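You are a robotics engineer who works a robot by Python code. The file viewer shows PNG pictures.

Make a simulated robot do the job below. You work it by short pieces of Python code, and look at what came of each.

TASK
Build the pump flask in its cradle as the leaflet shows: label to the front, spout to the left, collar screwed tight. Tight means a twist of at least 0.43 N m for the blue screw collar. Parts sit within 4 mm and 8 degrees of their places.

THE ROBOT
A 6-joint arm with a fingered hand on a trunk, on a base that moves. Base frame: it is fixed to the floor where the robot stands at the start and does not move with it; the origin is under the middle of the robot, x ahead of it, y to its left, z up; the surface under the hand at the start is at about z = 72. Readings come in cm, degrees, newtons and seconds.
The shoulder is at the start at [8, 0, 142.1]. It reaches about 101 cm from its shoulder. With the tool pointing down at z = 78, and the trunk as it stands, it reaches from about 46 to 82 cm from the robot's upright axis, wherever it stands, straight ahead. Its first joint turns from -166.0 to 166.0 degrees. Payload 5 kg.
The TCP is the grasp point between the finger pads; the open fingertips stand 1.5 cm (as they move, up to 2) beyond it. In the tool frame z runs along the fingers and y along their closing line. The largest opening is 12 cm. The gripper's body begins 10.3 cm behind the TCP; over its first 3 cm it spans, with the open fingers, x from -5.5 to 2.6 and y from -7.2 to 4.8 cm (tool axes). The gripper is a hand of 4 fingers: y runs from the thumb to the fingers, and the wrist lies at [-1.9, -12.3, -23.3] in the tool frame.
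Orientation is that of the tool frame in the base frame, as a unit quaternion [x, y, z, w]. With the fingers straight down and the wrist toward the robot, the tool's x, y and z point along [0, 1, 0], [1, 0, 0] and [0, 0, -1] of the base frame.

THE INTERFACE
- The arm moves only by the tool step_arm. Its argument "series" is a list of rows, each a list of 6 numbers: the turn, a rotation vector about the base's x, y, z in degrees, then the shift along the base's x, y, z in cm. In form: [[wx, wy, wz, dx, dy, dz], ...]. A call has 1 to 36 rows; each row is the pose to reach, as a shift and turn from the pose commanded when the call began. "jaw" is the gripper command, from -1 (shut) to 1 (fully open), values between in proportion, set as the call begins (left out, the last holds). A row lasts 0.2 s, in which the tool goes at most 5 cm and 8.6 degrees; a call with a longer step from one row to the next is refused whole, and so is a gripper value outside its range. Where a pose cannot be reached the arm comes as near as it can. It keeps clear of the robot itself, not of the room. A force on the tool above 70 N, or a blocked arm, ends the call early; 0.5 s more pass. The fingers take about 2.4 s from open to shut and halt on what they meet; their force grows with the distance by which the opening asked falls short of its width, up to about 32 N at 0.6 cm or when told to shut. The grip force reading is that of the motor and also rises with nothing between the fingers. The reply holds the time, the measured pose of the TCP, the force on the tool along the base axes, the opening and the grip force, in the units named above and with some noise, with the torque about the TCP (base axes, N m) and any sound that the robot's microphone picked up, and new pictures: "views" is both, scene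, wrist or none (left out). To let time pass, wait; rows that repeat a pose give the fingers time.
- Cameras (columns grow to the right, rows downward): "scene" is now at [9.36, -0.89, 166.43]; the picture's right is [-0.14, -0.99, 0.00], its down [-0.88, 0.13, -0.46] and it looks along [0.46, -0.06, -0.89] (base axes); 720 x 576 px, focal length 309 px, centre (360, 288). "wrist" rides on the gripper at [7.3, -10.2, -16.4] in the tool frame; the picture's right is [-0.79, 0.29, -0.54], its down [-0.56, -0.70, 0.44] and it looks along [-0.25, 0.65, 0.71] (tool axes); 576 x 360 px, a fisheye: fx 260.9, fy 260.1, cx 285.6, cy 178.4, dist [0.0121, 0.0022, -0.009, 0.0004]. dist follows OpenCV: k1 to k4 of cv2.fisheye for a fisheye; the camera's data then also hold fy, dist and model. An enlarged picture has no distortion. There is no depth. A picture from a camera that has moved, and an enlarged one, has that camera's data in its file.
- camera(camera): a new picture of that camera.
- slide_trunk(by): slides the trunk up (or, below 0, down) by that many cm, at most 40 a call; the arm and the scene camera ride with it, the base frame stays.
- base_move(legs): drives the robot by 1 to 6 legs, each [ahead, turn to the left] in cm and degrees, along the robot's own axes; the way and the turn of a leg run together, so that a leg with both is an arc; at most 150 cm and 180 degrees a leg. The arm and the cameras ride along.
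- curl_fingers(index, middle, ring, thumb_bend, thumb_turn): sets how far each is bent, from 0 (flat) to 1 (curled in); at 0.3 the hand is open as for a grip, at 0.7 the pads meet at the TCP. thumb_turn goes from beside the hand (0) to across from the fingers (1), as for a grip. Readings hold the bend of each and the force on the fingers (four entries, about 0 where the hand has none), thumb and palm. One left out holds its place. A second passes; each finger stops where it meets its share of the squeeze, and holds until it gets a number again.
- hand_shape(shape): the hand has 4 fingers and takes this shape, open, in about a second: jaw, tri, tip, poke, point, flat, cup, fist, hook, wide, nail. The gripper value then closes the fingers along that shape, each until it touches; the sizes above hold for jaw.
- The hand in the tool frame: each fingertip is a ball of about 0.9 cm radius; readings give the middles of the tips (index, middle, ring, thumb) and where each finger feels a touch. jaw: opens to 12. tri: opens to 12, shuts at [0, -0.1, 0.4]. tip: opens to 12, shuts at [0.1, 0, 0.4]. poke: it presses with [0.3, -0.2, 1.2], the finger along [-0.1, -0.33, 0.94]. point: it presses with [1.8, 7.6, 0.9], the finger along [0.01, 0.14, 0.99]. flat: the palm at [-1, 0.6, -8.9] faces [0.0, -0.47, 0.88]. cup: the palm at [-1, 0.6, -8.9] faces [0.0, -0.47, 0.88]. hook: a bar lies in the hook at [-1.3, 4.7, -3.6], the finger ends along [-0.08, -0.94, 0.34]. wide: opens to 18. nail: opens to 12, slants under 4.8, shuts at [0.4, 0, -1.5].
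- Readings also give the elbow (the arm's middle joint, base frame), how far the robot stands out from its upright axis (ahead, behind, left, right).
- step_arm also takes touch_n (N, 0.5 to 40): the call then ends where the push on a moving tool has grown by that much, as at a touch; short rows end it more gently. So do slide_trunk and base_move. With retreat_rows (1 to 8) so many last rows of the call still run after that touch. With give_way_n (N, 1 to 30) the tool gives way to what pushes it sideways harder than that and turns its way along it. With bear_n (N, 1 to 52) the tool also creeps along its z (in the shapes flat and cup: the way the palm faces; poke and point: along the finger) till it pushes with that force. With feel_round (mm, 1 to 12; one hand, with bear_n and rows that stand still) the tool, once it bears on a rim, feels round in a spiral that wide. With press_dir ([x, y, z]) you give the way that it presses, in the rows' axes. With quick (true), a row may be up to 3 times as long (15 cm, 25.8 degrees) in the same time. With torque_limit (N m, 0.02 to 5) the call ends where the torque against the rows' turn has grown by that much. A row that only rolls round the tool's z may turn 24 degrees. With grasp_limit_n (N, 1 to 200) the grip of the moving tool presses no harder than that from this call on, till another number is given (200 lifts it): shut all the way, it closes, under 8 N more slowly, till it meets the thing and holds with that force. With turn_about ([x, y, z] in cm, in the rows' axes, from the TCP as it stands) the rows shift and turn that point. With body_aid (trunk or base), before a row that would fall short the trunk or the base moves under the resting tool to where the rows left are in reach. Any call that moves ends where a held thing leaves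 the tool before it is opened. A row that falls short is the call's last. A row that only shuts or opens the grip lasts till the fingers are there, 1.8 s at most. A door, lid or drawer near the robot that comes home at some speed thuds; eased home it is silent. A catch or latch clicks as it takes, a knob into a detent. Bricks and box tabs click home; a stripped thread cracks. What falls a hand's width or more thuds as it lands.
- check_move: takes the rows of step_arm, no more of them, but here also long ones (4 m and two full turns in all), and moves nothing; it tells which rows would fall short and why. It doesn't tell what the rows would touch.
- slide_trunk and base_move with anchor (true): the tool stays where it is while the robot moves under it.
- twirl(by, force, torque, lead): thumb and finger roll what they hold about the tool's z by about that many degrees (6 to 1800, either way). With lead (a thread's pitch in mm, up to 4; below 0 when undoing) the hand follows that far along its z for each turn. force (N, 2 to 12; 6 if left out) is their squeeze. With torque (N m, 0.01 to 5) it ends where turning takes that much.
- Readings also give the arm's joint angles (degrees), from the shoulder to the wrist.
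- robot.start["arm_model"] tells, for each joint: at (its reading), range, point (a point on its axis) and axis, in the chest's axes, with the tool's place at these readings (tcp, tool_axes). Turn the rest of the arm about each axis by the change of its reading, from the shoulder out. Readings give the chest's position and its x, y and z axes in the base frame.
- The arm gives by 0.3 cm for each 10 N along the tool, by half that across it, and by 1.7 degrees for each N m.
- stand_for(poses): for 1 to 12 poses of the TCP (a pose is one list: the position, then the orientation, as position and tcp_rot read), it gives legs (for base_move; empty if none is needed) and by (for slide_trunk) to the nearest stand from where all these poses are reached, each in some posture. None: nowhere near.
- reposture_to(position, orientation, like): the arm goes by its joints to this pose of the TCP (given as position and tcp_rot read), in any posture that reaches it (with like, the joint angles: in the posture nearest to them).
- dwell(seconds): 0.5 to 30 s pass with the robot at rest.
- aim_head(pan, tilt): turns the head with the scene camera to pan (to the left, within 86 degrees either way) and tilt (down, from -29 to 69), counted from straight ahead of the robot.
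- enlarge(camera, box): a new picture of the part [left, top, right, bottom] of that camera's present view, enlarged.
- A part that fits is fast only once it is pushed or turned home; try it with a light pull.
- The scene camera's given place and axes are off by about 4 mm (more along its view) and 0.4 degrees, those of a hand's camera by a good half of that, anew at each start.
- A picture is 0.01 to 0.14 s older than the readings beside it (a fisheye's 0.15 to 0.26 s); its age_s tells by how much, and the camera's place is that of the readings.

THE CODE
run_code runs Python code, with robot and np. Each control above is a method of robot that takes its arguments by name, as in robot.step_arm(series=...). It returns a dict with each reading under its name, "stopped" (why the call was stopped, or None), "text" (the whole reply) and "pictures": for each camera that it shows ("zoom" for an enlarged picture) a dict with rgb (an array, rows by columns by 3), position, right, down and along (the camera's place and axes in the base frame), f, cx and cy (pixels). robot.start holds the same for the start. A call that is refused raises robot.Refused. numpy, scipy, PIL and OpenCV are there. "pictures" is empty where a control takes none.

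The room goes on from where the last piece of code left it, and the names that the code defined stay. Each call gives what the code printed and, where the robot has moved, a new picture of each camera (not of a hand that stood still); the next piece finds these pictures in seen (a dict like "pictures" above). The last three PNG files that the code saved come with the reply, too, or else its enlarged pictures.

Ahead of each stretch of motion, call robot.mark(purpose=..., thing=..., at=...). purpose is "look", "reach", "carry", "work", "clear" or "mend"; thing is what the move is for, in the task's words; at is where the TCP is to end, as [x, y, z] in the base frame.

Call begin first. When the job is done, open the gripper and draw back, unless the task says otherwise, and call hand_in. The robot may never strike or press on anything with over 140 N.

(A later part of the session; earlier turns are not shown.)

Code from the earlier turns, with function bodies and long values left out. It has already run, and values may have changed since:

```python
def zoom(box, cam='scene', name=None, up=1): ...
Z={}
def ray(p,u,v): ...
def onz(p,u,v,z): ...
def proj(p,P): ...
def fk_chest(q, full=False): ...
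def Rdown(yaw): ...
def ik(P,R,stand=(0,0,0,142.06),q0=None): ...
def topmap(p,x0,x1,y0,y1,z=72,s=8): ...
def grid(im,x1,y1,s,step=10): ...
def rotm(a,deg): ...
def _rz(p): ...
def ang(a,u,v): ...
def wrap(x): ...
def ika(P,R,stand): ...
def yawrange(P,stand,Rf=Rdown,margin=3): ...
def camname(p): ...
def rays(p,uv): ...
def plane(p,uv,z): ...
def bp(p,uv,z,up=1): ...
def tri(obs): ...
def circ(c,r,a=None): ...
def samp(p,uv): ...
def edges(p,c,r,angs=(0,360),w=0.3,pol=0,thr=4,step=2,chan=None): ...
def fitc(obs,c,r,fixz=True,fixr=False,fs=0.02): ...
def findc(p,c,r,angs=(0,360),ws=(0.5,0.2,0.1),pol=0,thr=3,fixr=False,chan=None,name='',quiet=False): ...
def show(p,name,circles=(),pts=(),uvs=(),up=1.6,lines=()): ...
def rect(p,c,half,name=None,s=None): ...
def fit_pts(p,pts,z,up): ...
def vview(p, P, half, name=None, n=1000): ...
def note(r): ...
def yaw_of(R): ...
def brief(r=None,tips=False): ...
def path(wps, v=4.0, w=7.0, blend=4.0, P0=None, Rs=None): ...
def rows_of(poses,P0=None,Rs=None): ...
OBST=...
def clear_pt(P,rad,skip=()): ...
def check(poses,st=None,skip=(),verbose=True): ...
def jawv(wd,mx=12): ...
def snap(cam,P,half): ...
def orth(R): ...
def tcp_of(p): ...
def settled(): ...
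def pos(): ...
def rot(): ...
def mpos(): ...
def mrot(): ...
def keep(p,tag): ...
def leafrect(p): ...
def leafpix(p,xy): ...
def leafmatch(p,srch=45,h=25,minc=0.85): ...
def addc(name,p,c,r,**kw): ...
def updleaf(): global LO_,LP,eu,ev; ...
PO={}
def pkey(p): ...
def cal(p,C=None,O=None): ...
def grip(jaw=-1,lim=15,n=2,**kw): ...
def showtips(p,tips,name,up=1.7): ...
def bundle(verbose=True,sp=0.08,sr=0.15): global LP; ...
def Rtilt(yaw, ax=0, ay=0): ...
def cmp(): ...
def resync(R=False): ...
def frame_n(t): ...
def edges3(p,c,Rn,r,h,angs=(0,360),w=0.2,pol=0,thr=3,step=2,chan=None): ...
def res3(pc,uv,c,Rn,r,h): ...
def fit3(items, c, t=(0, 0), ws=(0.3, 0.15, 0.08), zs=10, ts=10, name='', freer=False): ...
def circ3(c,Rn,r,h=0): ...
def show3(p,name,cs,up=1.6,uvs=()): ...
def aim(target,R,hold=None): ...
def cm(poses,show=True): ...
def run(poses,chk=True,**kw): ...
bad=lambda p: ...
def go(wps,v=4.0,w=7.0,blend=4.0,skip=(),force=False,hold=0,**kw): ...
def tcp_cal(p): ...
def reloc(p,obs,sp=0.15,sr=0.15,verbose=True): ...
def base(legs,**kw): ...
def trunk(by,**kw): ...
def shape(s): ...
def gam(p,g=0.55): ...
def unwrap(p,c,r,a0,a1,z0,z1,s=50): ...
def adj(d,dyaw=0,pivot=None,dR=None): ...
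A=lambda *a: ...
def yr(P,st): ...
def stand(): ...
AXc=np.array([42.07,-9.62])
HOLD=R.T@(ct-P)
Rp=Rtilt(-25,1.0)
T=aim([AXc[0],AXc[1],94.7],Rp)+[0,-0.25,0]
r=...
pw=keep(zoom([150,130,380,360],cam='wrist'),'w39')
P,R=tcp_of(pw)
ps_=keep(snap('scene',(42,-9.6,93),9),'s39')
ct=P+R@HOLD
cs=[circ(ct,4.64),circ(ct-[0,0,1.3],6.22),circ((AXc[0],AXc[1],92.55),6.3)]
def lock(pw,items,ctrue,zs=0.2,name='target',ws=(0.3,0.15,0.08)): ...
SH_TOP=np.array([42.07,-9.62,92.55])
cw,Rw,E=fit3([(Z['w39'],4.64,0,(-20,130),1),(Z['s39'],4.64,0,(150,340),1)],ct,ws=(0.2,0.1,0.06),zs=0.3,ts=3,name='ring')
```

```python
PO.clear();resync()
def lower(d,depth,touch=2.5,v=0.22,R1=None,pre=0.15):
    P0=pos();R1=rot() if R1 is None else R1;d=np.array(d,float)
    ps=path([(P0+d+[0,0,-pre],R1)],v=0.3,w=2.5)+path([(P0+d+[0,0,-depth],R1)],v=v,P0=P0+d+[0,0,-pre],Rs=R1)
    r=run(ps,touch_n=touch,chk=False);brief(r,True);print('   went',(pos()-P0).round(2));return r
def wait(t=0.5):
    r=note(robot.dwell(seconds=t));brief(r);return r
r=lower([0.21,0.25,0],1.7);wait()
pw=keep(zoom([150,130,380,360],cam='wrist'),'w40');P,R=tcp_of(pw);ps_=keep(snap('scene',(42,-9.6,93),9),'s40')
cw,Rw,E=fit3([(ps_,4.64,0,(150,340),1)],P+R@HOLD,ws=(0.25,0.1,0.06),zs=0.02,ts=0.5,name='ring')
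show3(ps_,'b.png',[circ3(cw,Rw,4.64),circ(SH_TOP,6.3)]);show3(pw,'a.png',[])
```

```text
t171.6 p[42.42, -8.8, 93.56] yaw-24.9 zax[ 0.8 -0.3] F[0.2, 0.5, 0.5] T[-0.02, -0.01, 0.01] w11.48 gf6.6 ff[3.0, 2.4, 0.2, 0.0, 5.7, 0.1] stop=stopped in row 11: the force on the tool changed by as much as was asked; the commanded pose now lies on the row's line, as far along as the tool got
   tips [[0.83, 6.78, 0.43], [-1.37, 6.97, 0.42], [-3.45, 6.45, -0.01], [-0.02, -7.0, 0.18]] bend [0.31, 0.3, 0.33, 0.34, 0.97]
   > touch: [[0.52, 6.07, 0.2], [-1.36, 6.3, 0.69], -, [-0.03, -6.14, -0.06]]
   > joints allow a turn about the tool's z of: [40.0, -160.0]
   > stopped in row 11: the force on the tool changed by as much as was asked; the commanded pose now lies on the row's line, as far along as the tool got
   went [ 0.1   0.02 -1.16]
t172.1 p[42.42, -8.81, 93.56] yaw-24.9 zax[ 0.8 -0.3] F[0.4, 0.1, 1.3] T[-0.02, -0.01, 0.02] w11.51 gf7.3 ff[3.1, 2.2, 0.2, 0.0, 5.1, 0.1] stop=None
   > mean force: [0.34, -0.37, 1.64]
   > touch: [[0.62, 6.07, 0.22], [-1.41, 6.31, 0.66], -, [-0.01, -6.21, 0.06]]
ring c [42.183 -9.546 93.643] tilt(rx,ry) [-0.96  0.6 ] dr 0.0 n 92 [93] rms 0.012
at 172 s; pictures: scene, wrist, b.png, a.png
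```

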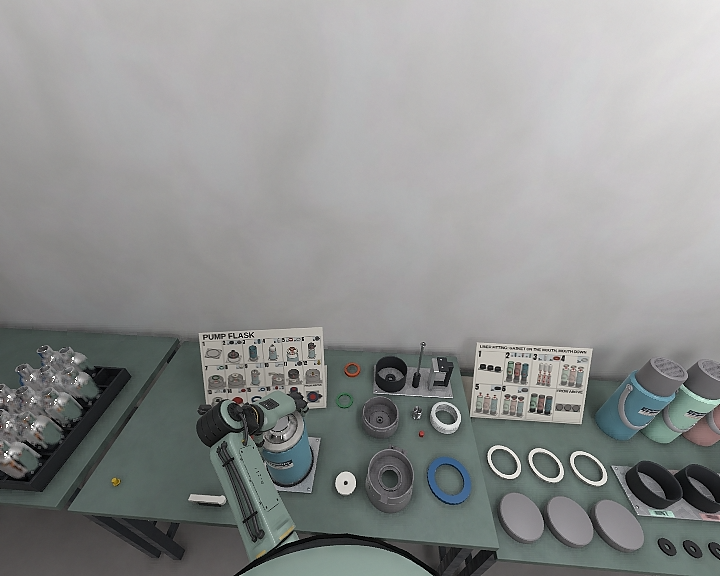

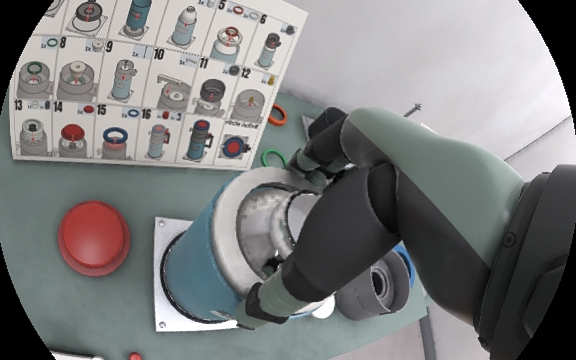

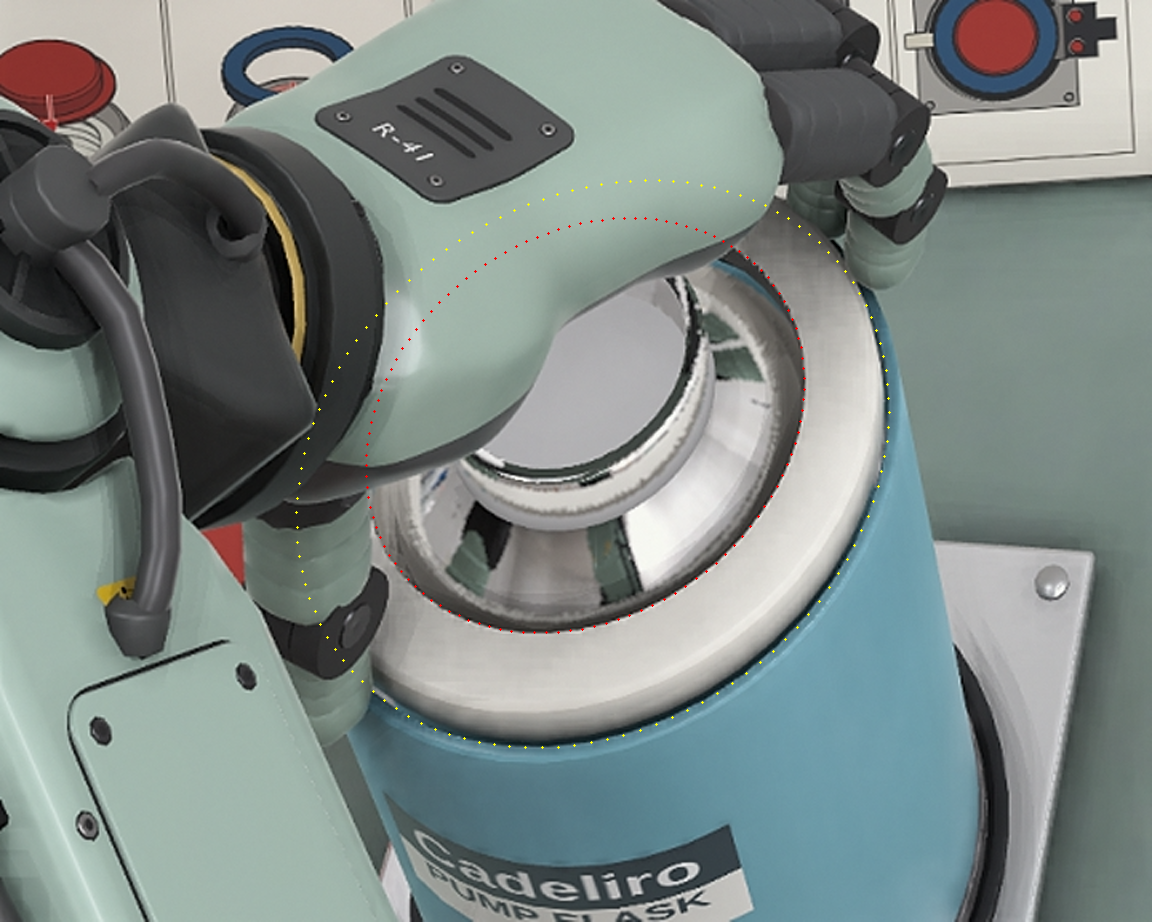

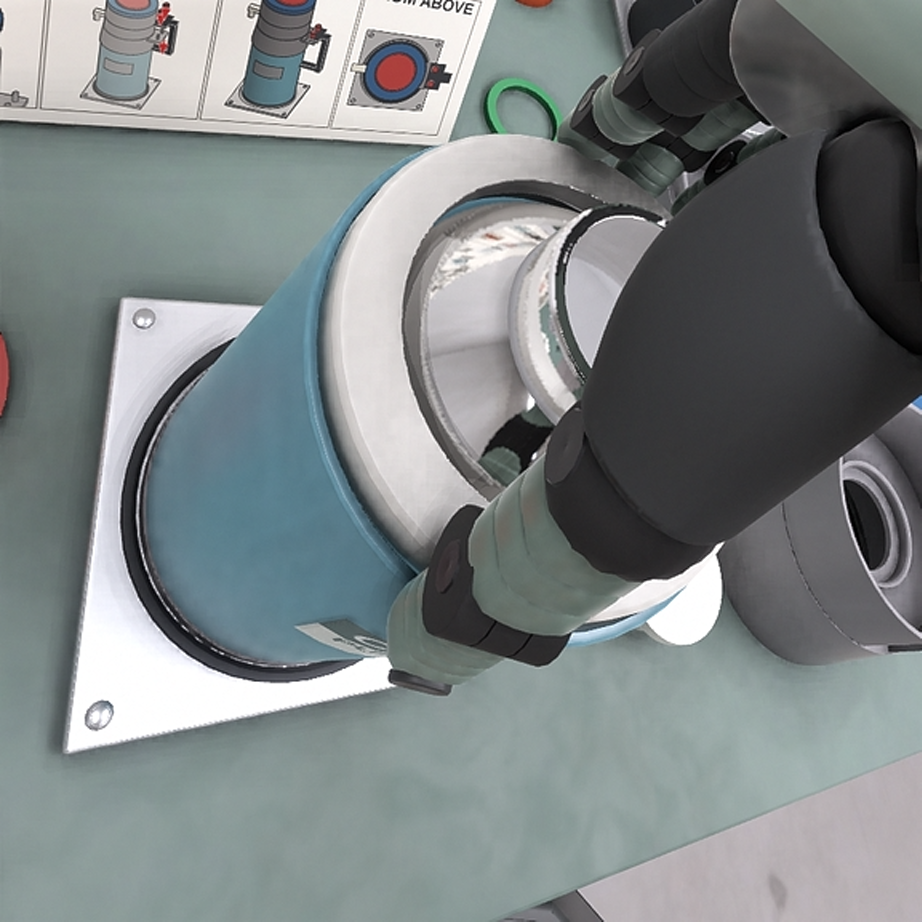

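```python
robot.mark(purpose='clear',thing='white ring',at=(pos()+[0,0,7]).tolist())
r=run([(pos(),rot())],jaw=jawv(14.5,18));brief(r)
r=go([(pos()+[0,0,7.5],Rdown(-22))],v=3,skip=('stack',),hold=3)
keep(snap('scene',(42,-9.6,94),8),'s41');keep(snap('wrist',(42,-9.6,93),9),'w41')
print(lock(Z['w41'],[(Z['w41'],6.3,0,(-20,130),0)],SH_TOP,ws=(0.2,0.08),zs=0.1))
cw,Rw,E=fit3([(Z['w41'],4.64,0,(-20,140),1),(Z['s41'],4.64,0,(150,340),1)],(42.07,-9.62,92.6),ws=(0.5,0.25,0.1,0.06),zs=1,ts=3,name='ring')
cs=[circ3(cw,Rw,4.64),circ(SH_TOP,6.3),circ((41.91,-9.78,96.6),2.42)]
show3(Z['w41'],'a.png',cs);show3(Z['s41'],'b.png',cs)
```

```text
t173.6 p[42.43, -8.8, 93.51] yaw-24.9 zax[ 0.8 -0.3] F[-0.9, -0.6, -0.6] T[0.01, 0.01, 0.02] w14.63 gf0.1 ff[0.1, 0.1, 0.0, 0.0, 0.0, 0.1] stop=None
   > mean force: [0.05, -0.08, 0.52]
   > joints allow a turn about the tool's z of: [40.0, -160.0]
n 5 joint margin (np.float64(11.5), 4, [-28.0, 12.0, 0.0, 111.0, -34.0, -104.0, 52.0]) arm clear (np.float64(28.0), 0, 'palm', 'shoulder') open-finger clear (np.float64(19.9), 0, 'leaflet')
t175.3 p[42.44, -8.79, 101.17] yaw-22.0 zax[0.1 0.2] F[0.0, 0.4, -0.4] T[-0.01, 0.01, -0.01] w14.64 gf0.1 ff[0.0, 0.0, 0.1, 0.0, 0.0, 0.0] stop=None
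   > mean force: [-0.44, 0.15, -0.07]
   > joints allow a turn about the tool's z of: [20.0, -130.0]
target c [41.736 -9.521 93.402] tilt(rx,ry) [-0. -0.] dr 0.0 n 56 [75] rms 0.013
[ 0.33406211 -0.09949221 -0.85194981]
ring c [42.246 -9.561 93.047] tilt(rx,ry) [-2.95  3.5 ] dr 0.0 n 165 [80, 95] rms 0.018
at 175 s; pictures: scene, wrist, a.png, b.png
```

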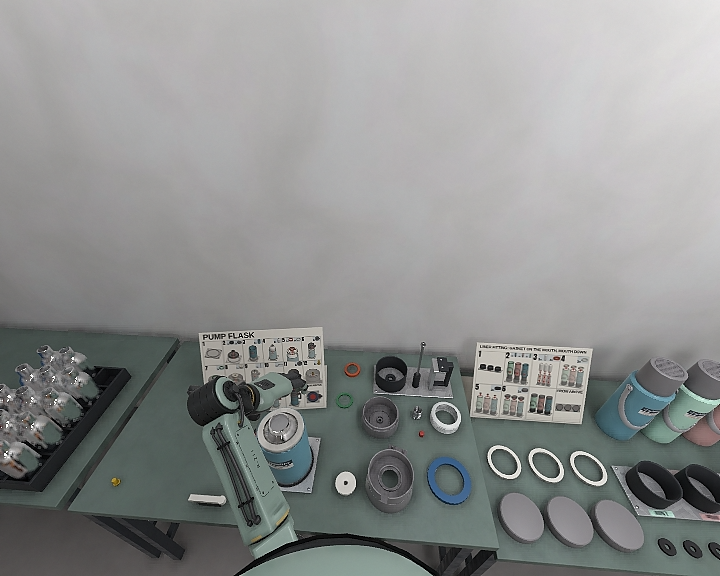

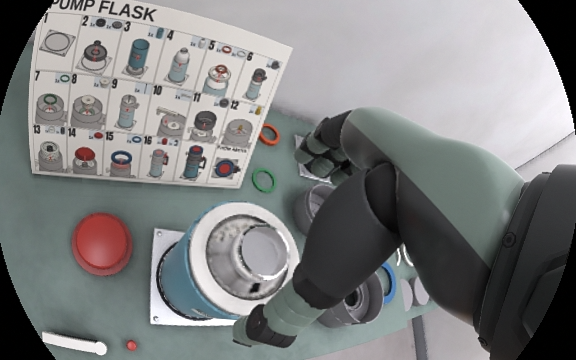

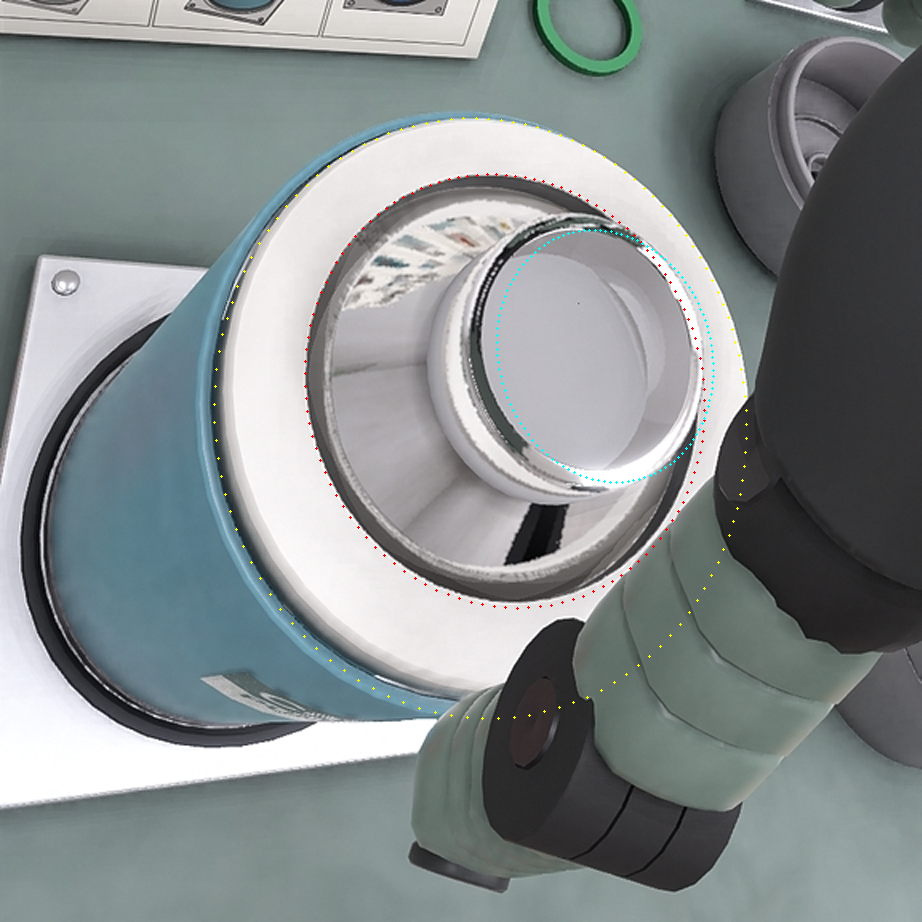

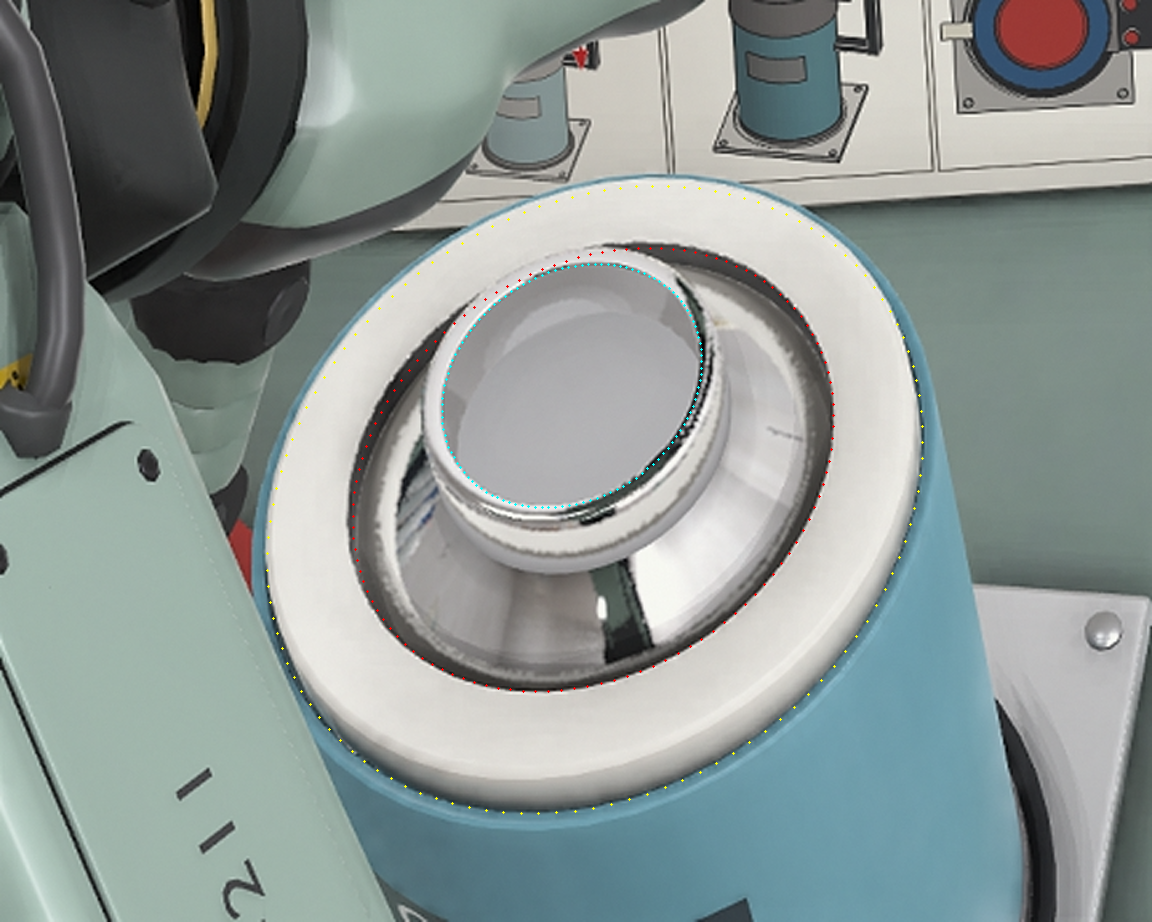

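```python
PO.clear()
print(OBST)
print(pos(), stand())
```

```text
{'liner': ('cyl', 77.2, -39.1, 6, 79.6), 'tube': ('cyl', 75.8, -48.8, 1.2, 96.6), 'handle': ('cyl', 76.2, -57.5, 4.5, 86.4), 'shoulder': ('cyl', 39.5, -40, 8, 82), 'upper': ('cyl', 59.45, -36.3, 6.4, 78.3), 'bellows': ('cyl', 62, -57, 5, 76), 'spout': ('cyl', 28, 8.5, 6, 76), 'stack': ('cyl', 42.07, -9.62, 6.7, 96.8)}
[ 42.09216464  -8.93808411 101.19177117] (-8.65, -37.9, np.float64(15.503868715486194), 147.99)
at 175 s; pictures: none, as the robot has not moved
```

```python
p=snap('scene',(42.07,-9.62,93),9)
show(p,'a.png')
```

```text
at 175 s; pictures: a.png
```

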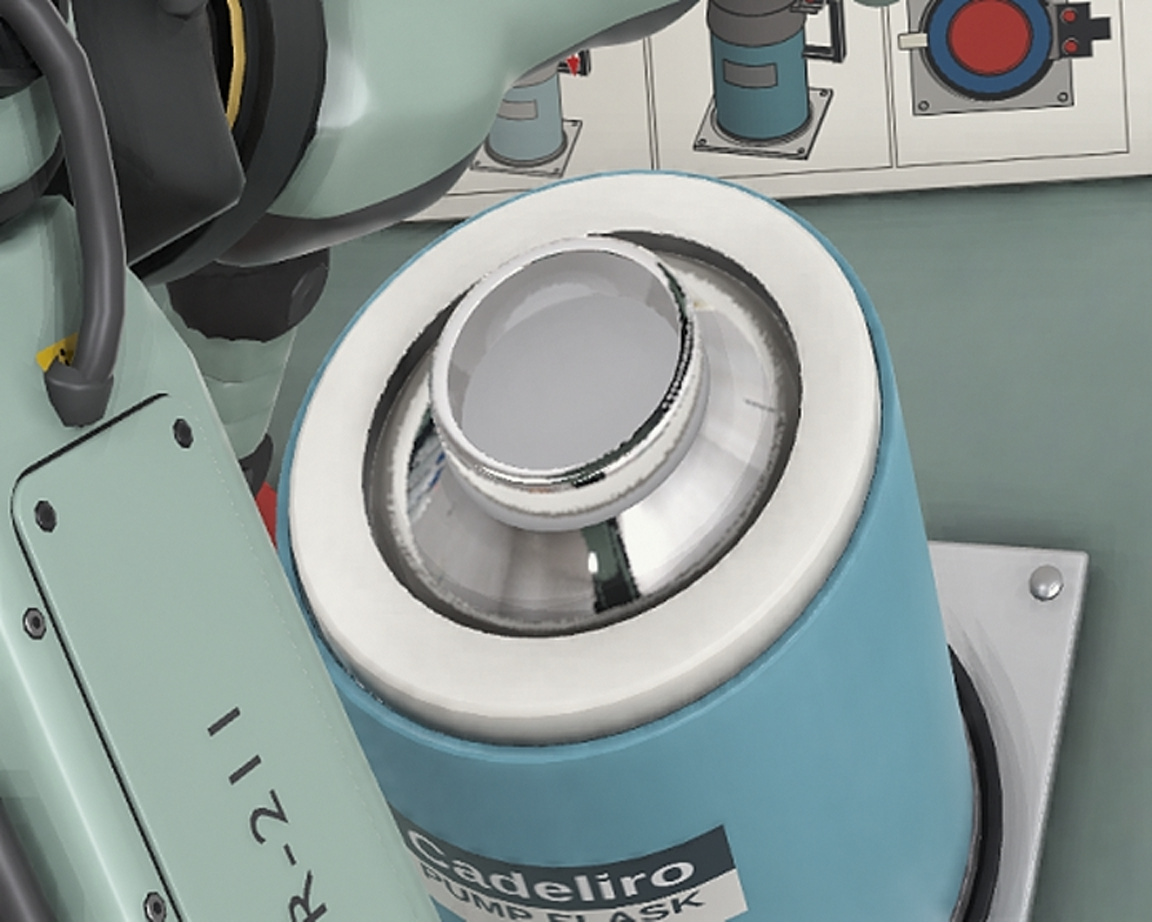

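```python
ps=keep(p,'s42')
pw=snap('wrist',(42.07,-9.62,93),9); keep(pw,'w42')
c,Rn,E=fit3([(ps,4.64,0,(0,360),0)],(42.07,-9.62,93.3),name='ring inner scene',zs=10,ts=10)
c2,Rn2,E2=fit3([(ps,4.64,0,(0,360),0),(pw,4.64,0,(0,360),0)],(42.07,-9.62,93.3),name='ring inner both',zs=10,ts=10)
show3(ps,'a.png',[circ3(c,Rn,4.64),circ3(c,Rn,6.22),circ((42.07,-9.62,92.55),6.3),circ((42.07,-9.62,92.55),6.6)])
show3(pw,'b.png',[circ3(c,Rn,4.64),circ3(c,Rn,6.22),circ((42.07,-9.62,92.55),6.3),circ((42.07,-9.62,92.55),6.6)])
print(list(Z.keys()))
```

```text
ring inner scene c [41.919 -9.724 93.819] tilt(rx,ry) [-2.08  3.07] dr -0.0 n 173 [176] rms 0.01
ring inner both c [42.072 -9.599 93.469] tilt(rx,ry) [-2.2   2.69] dr 0.001 n 326 [176, 177] rms 0.018
['a', 'b', 'c', 'd', 'e', 'f', 'g', 'h', 'i', 'cr', 'base', 'shell', 'sh', 'wbase', 'rings', 'wthumb', 'leafS', 'leafW', 'leafW2', 'w2base', 'w2leaf', 'w2cr', 'leafS2', 'leafS3', 'leafS4', 'leafS5', 'whiteS', 'shellS', 'w3', 'w4', 's4', 'w5', 'w6', 'w7', 's7', 'w8', 's8', 'w9', 's9', 'w10', 's10', 'w10a', 'w10b', 'w10c', 'w10d', 'w12a', 'w12b', 'w12c', 'w12d', 'w12e', 'w11', 's11', 'w11l', 'w13', 's13', 's14', 'w14', 'w15', 's15', 'valveW', 'spoutS', 'w16', 'w17', 's17', 'w17b', 'w18', 'w19', 's19', 'w19b', 's19b', 'w20', 's20', 'shellS2', 'w21', 'w22', 's22', 'w23', 's23', 's23b', 's24', 's24b', 's25', 's25b', 's26b', 's27', 'w27', 'w27b', 'linerW', 'linerS', 'handW', 'handS', 'upW', 'upS', 'belS', 'shS', 'legs', 'box', 'L1', 'L2', 's28', 'whiteS2', 'linerS2', 'shS2', 'colS2', 'belS2', 'spoutS2', 'valveS2', 'orS2', 'butS2', 'shW2', 'plugW2', 'upW2', 'belW2', 'orW2', 'grW2', 'linerW2', 'w29', 'orW3', 'grW3', 'plugS2', 'w30', 'w31', 'w32', 'w33', 's33', 'w34', 's34', 'w35', 's35', 'cupS', 'shS3', 'orS3', 's36', 'w36', 'w37', 'w38', 'w39',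 's39', 'w40', 's40', 's41', 'w41', 's42', 'w42']
at 175 s; pictures: a.png, b.png
```

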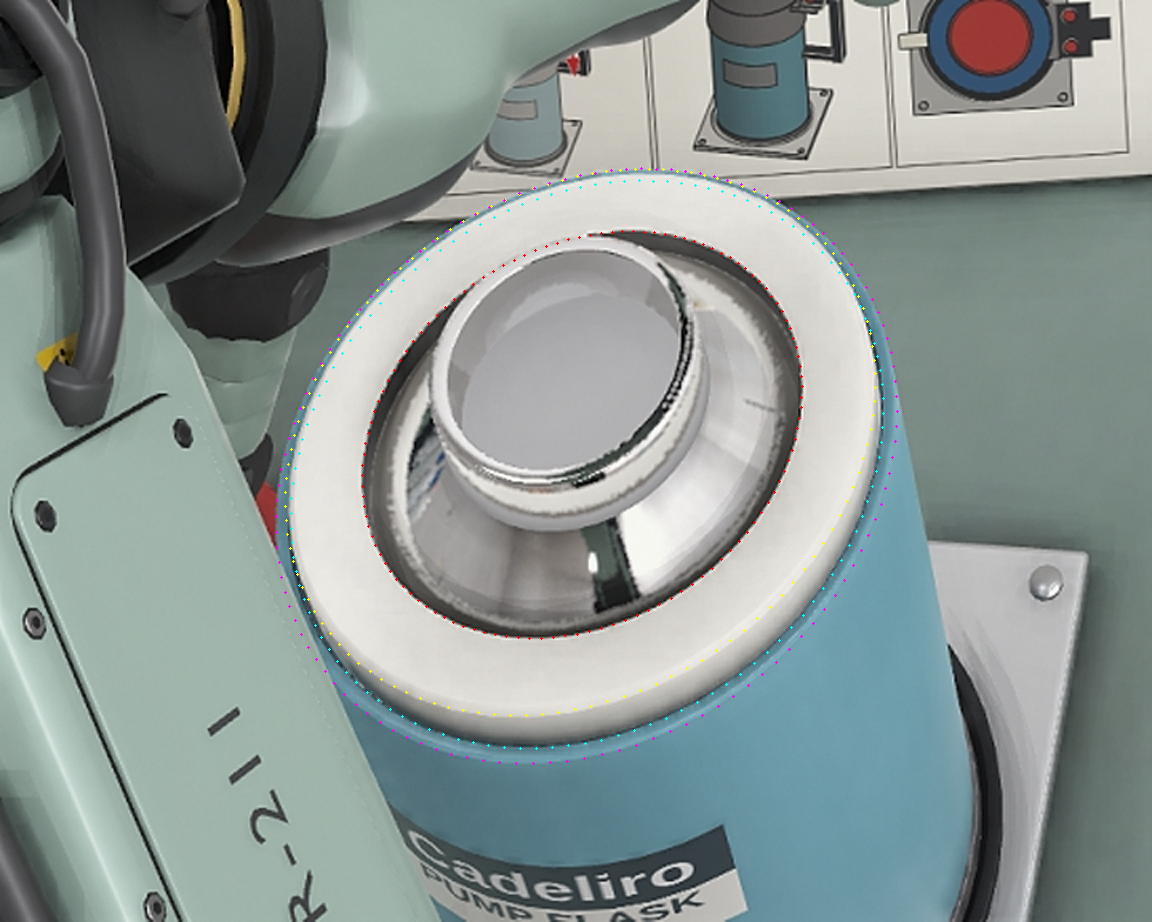

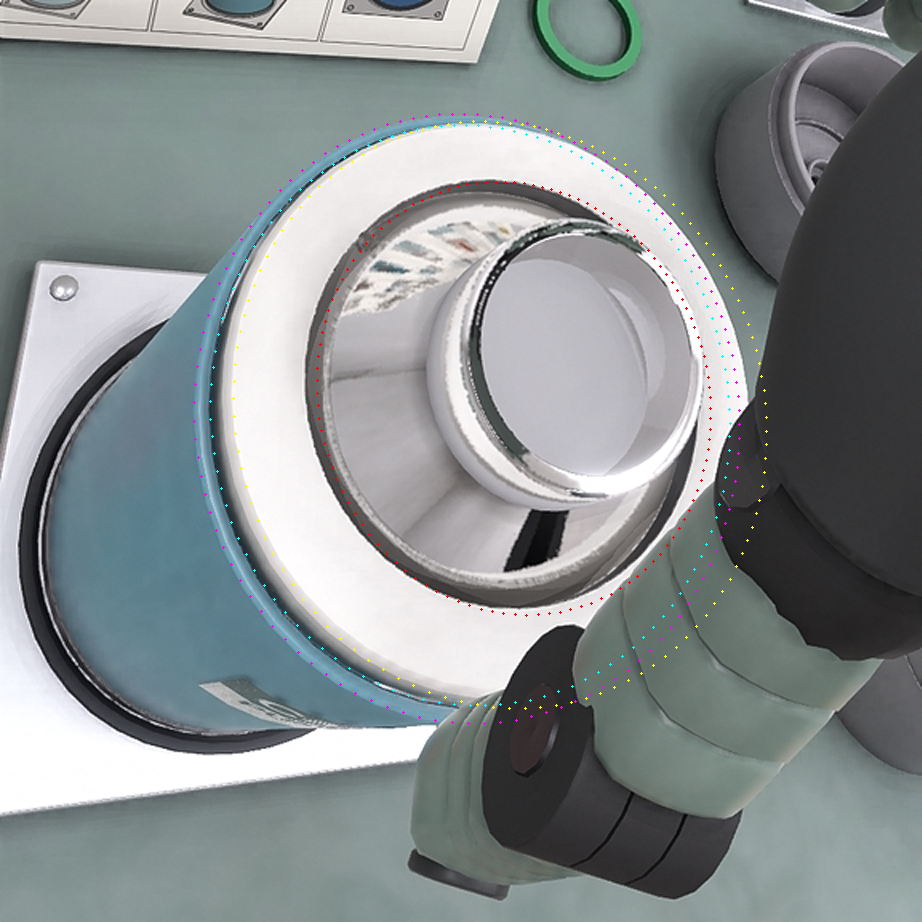

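```python
from PIL import Image
for k in ['leafS','leafW','leafW2','leafS2','leafS3','leafS4','leafS5','w2leaf']:
    print(k,Z[k]['rgb'].shape,Z[k]['f'],np.round(Z[k]['position'],1))
show(Z['linerW2'],'a.png'); show(Z['leafS2'],'b.png'); show(Z['leafS3'],'c.png')
```

```text
leafS (576, 720, 3) 1270.1 [ 11.6  -1.2 169.7]
leafW (576, 576, 3) 1043.5 [ 45.1  29.7 112.9]
leafW2 (576, 576, 3) 886.4 [ 45.1  29.7 112.9]
leafS2 (576, 720, 3) 2222.7 [ 11.6  -1.2 169.7]
leafS3 (576, 720, 3) 2222.7 [ 11.6  -1.2 169.7]
leafS4 (576, 720, 3) 2222.7 [ 11.6  -1.2 169.7]
leafS5 (576, 720, 3) 2222.7 [ 11.6  -1.2 169.7]
w2leaf (576, 576, 3) 496.5 [33.4 48.6 96.2]
at 175 s; pictures: a.png, b.png, c.png
```

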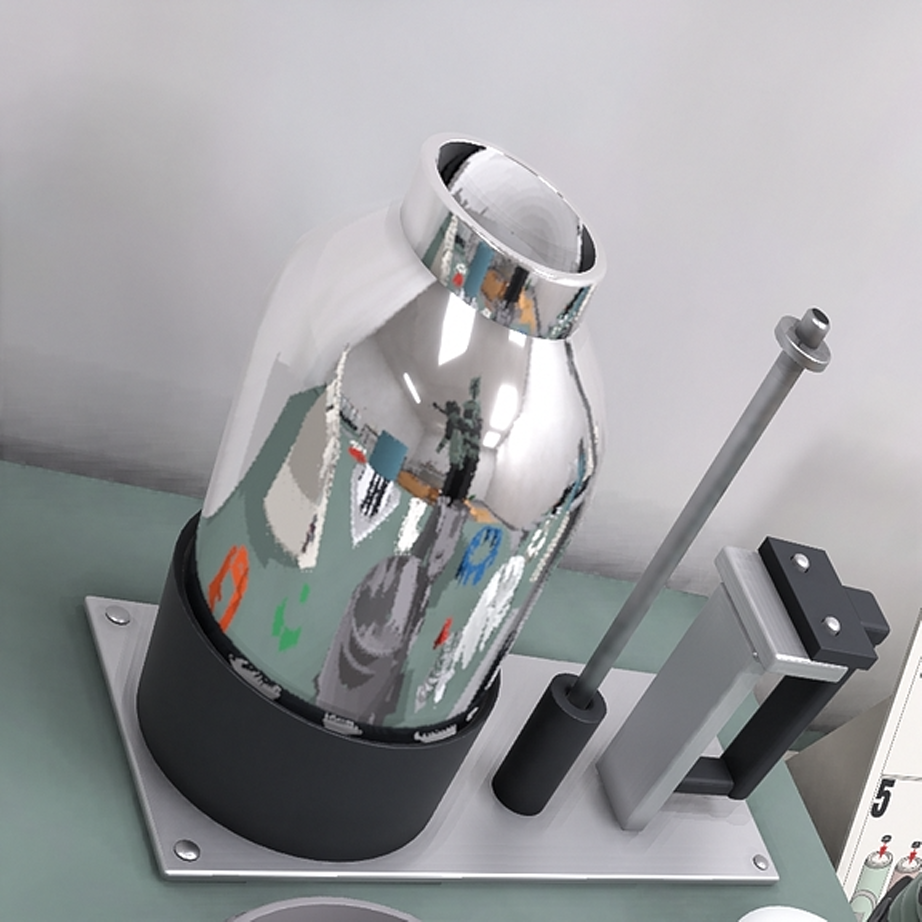

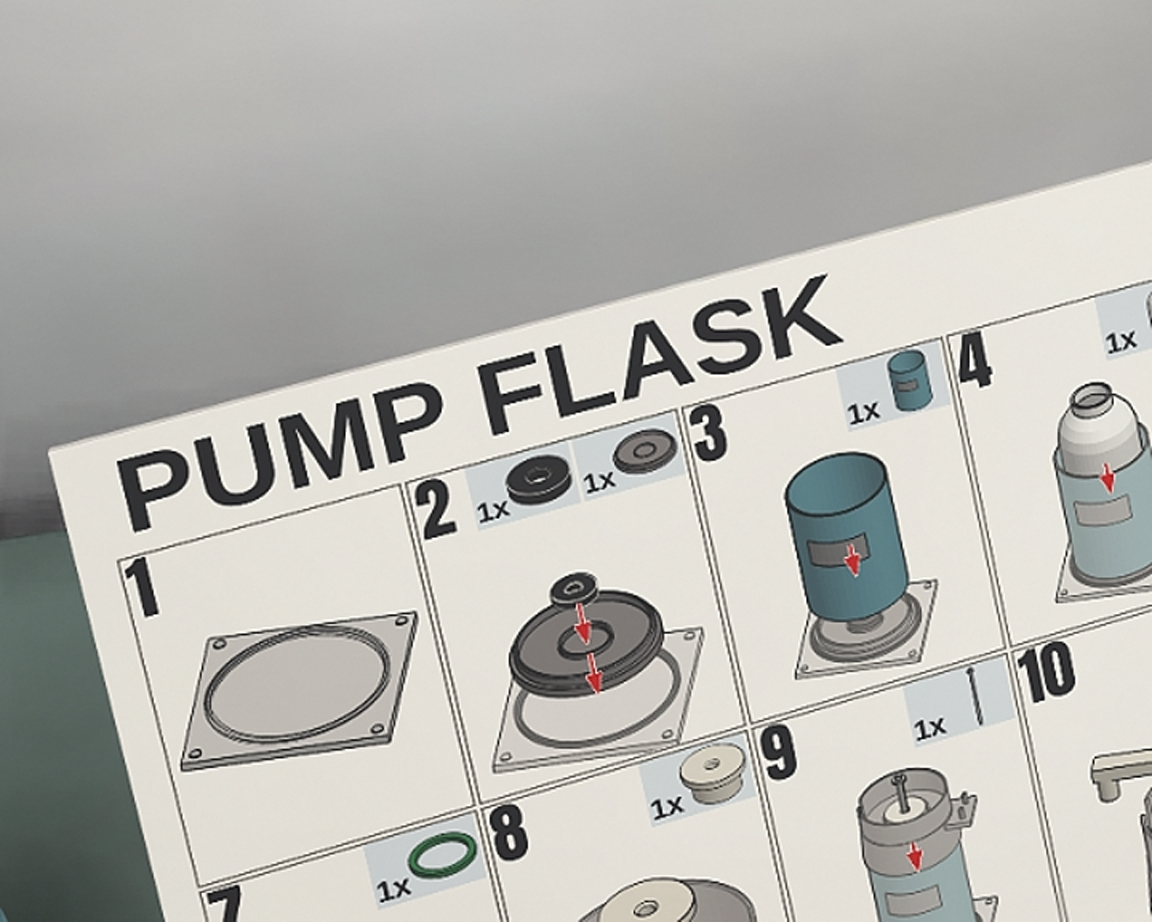

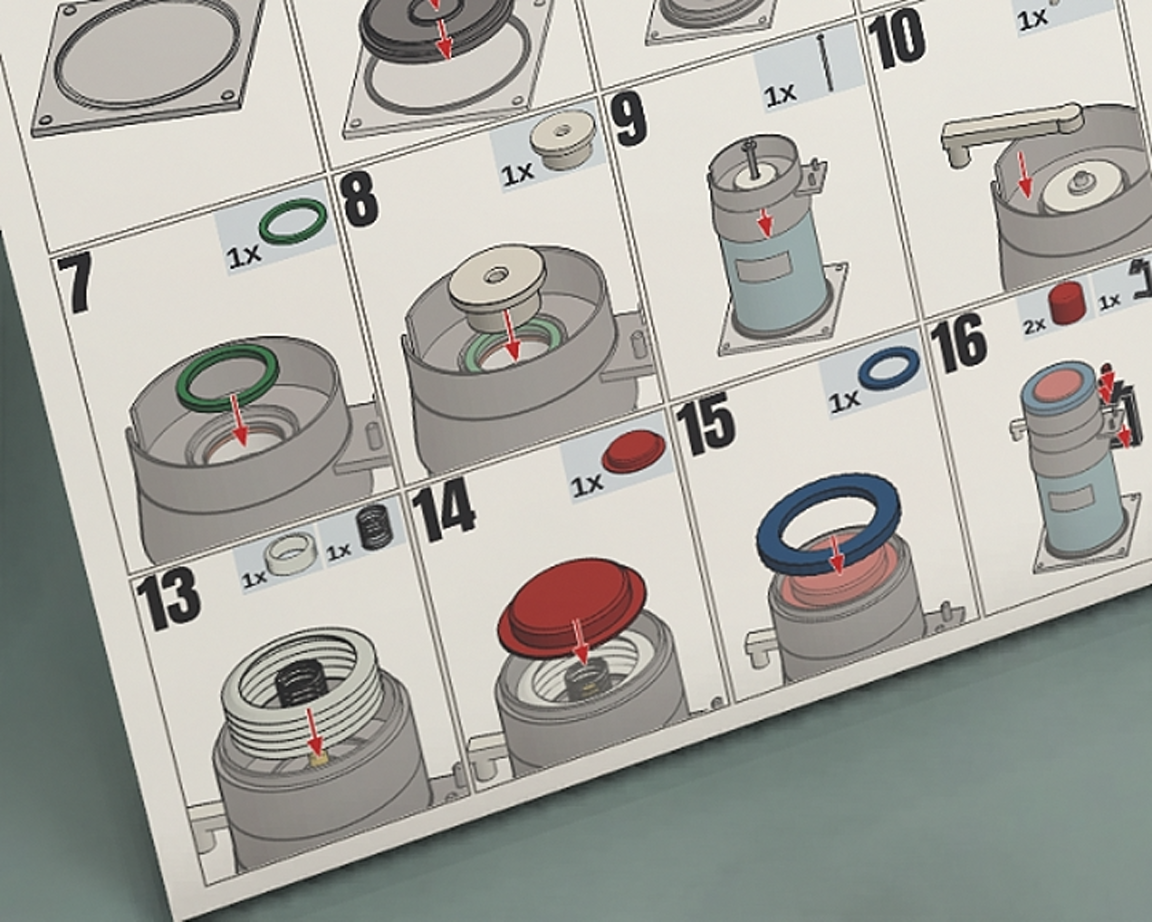

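```python
show(Z['leafS4'],'a.png'); show(Z['leafS5'],'b.png')
r=robot.camera(camera='scene')['pictures']['scene']; r['cam']='scene'; show(r,'c.png')
```

```text
at 175 s; pictures: a.png, b.png, c.png
```

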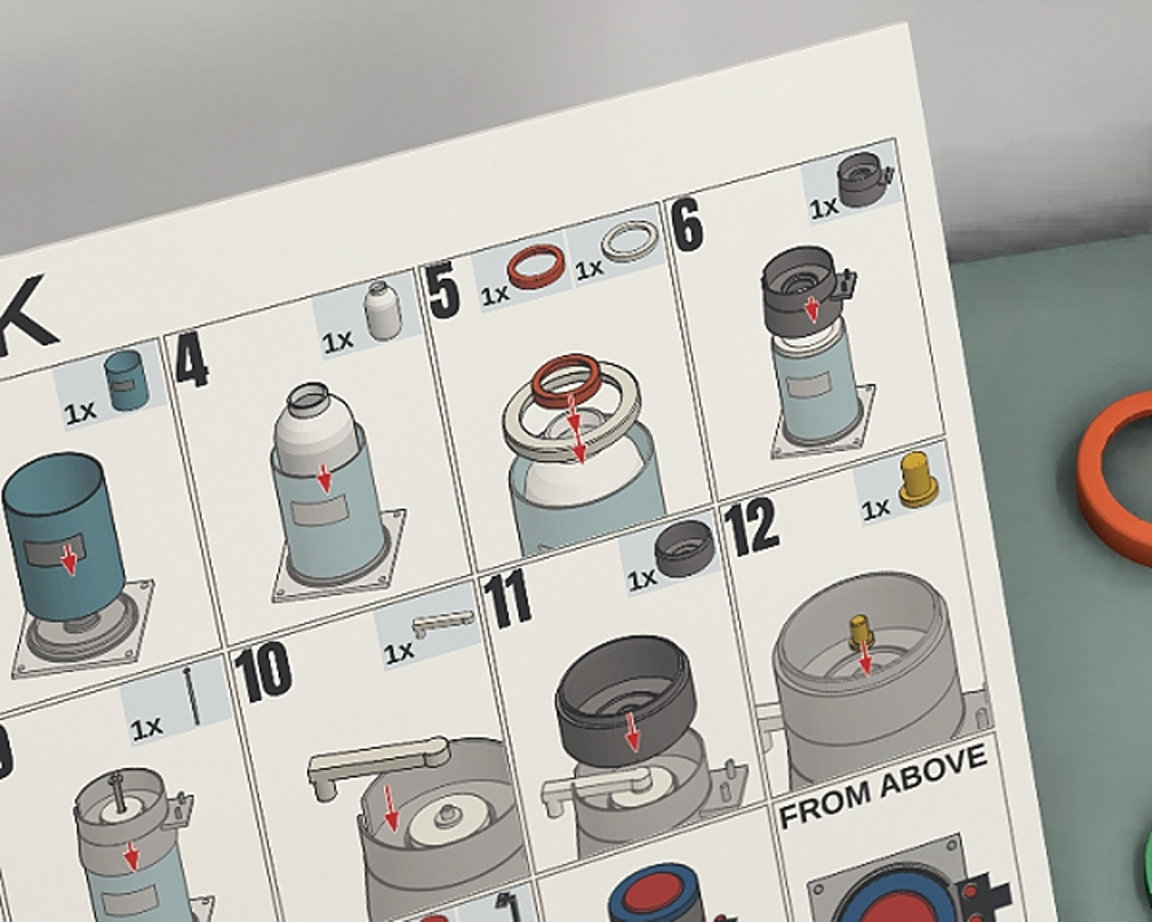

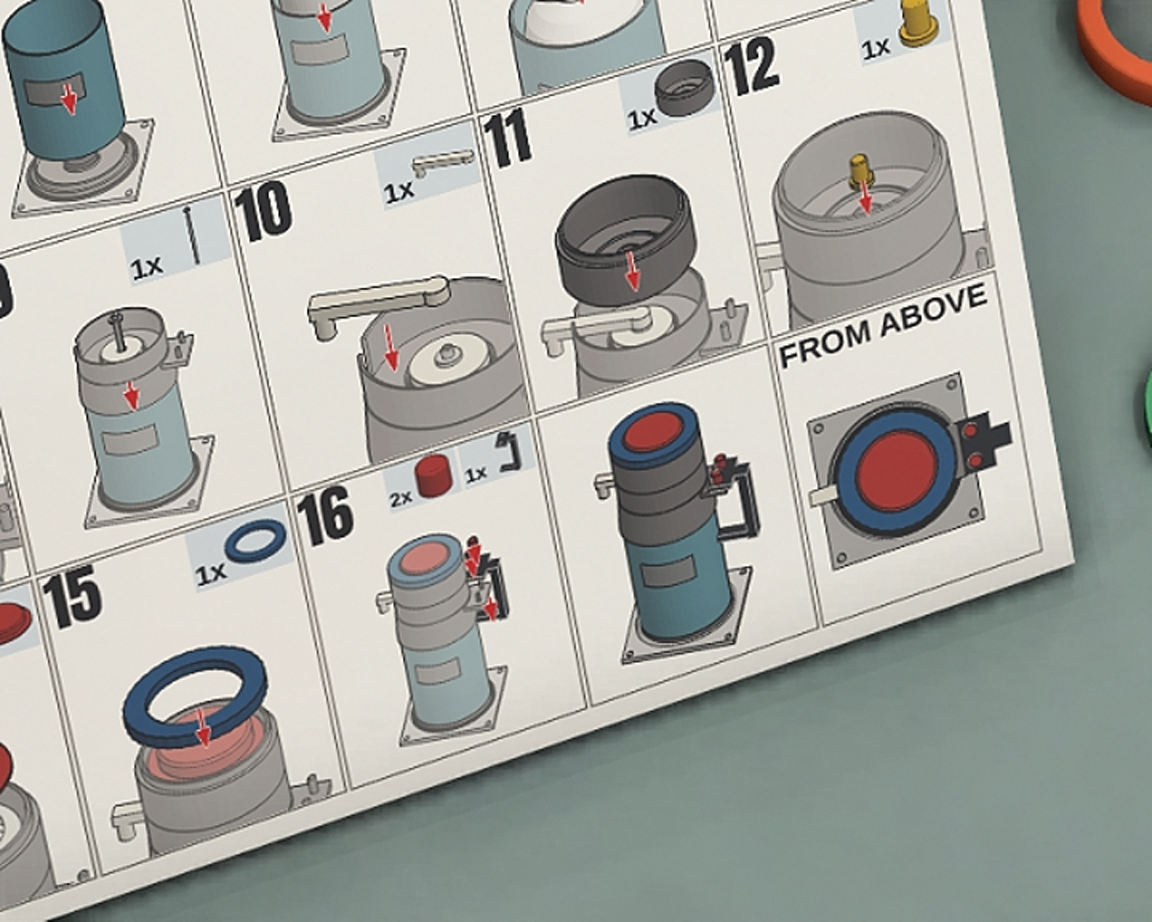

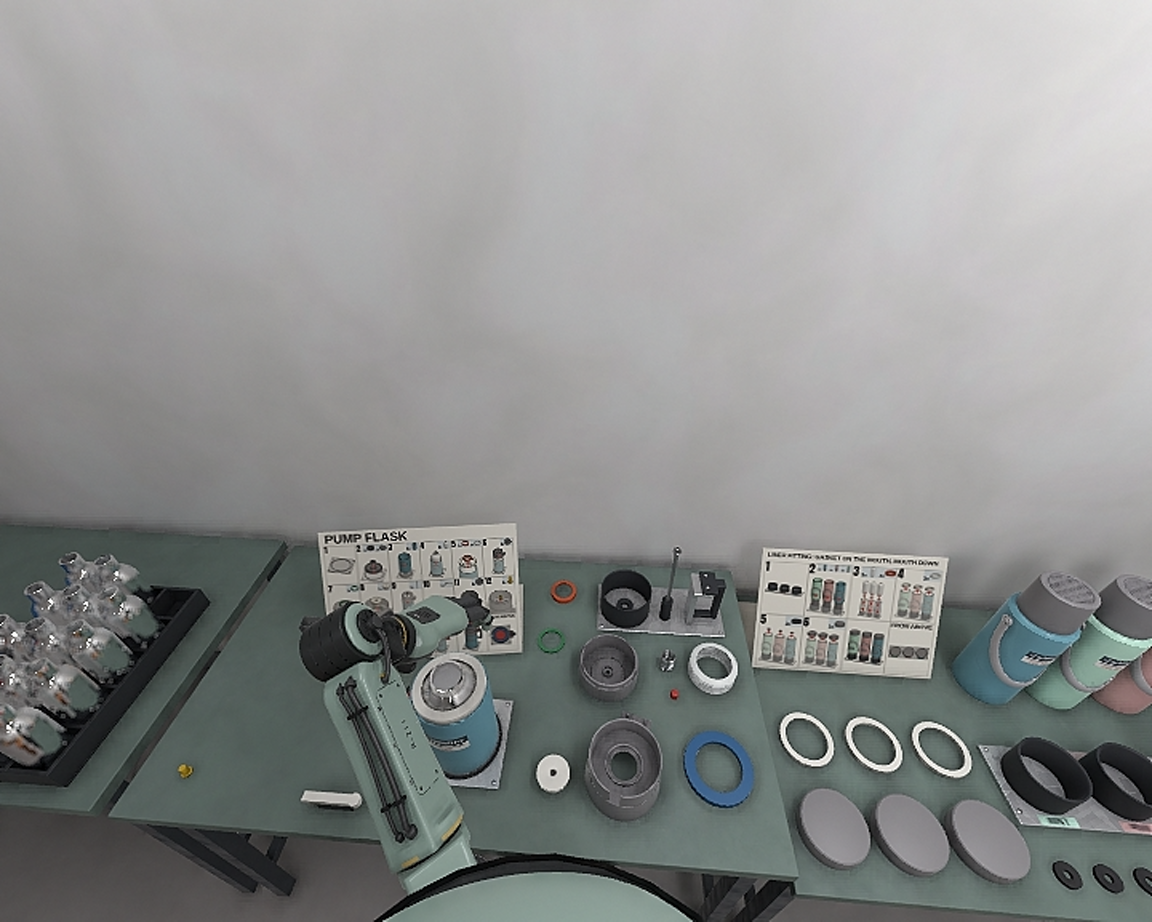

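```python
im=Image.fromarray(Z['leafS4']['rgb']).crop((440,130,580,300)).resize((980,1190),Image.BICUBIC); im.save('a.png')
pw=robot.camera(camera='wrist')['pictures']['wrist']; pw['cam']='wrist'; show(pw,'b.png')
```

```text
at 175 s; pictures: a.png, b.png
```

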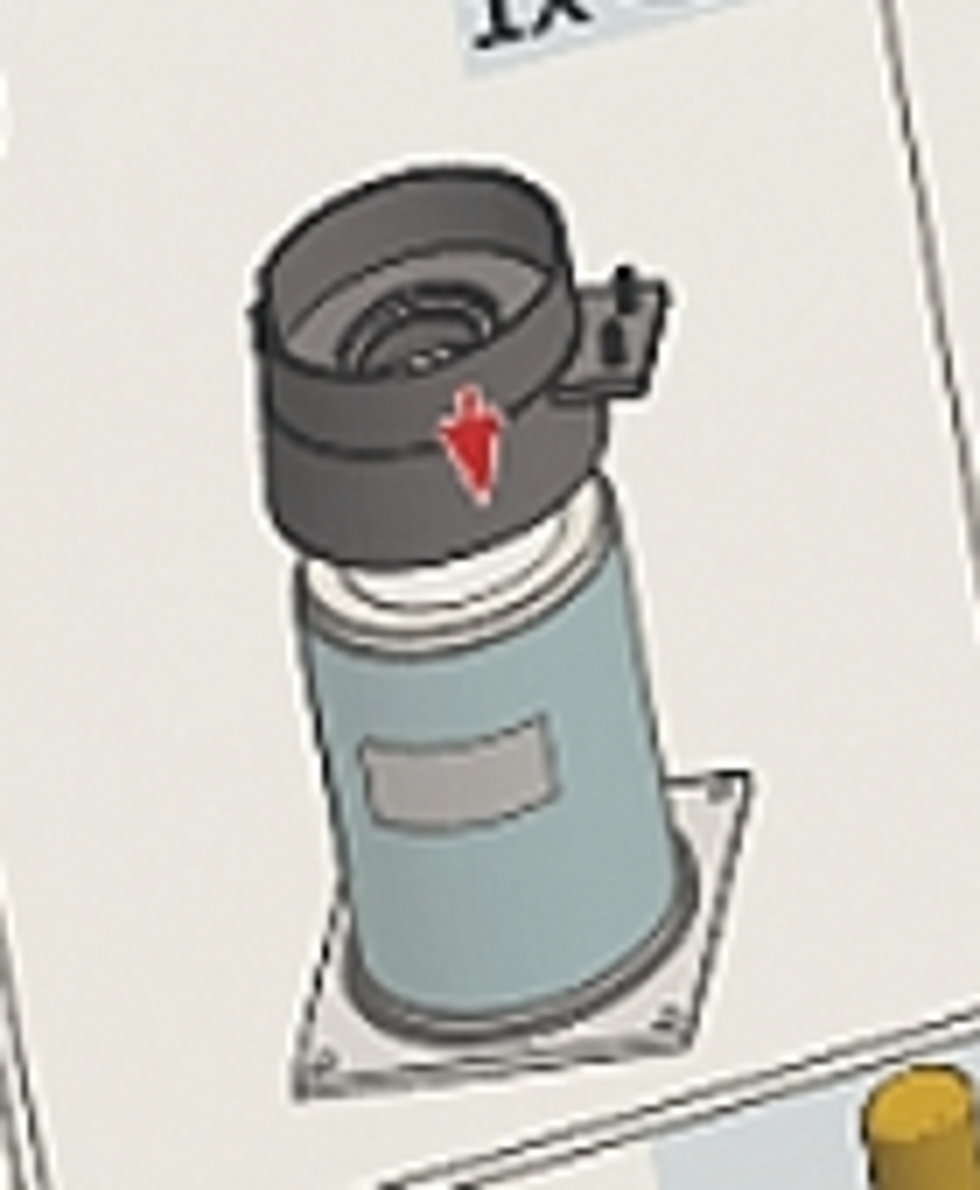

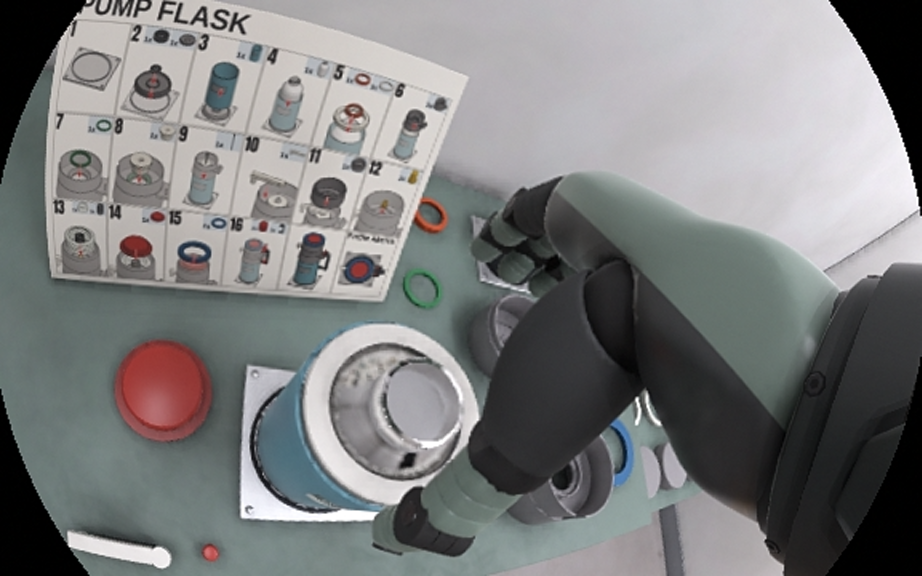

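```python
p1=zoom([195,40,285,110],'wrist','a.png',up=2)
p2=zoom([232,58,282,108],'wrist','b.png',up=2)
keep(p1,'L56');keep(p2,'L6')
```

```text
at 175 s; pictures: a.png, b.png
```

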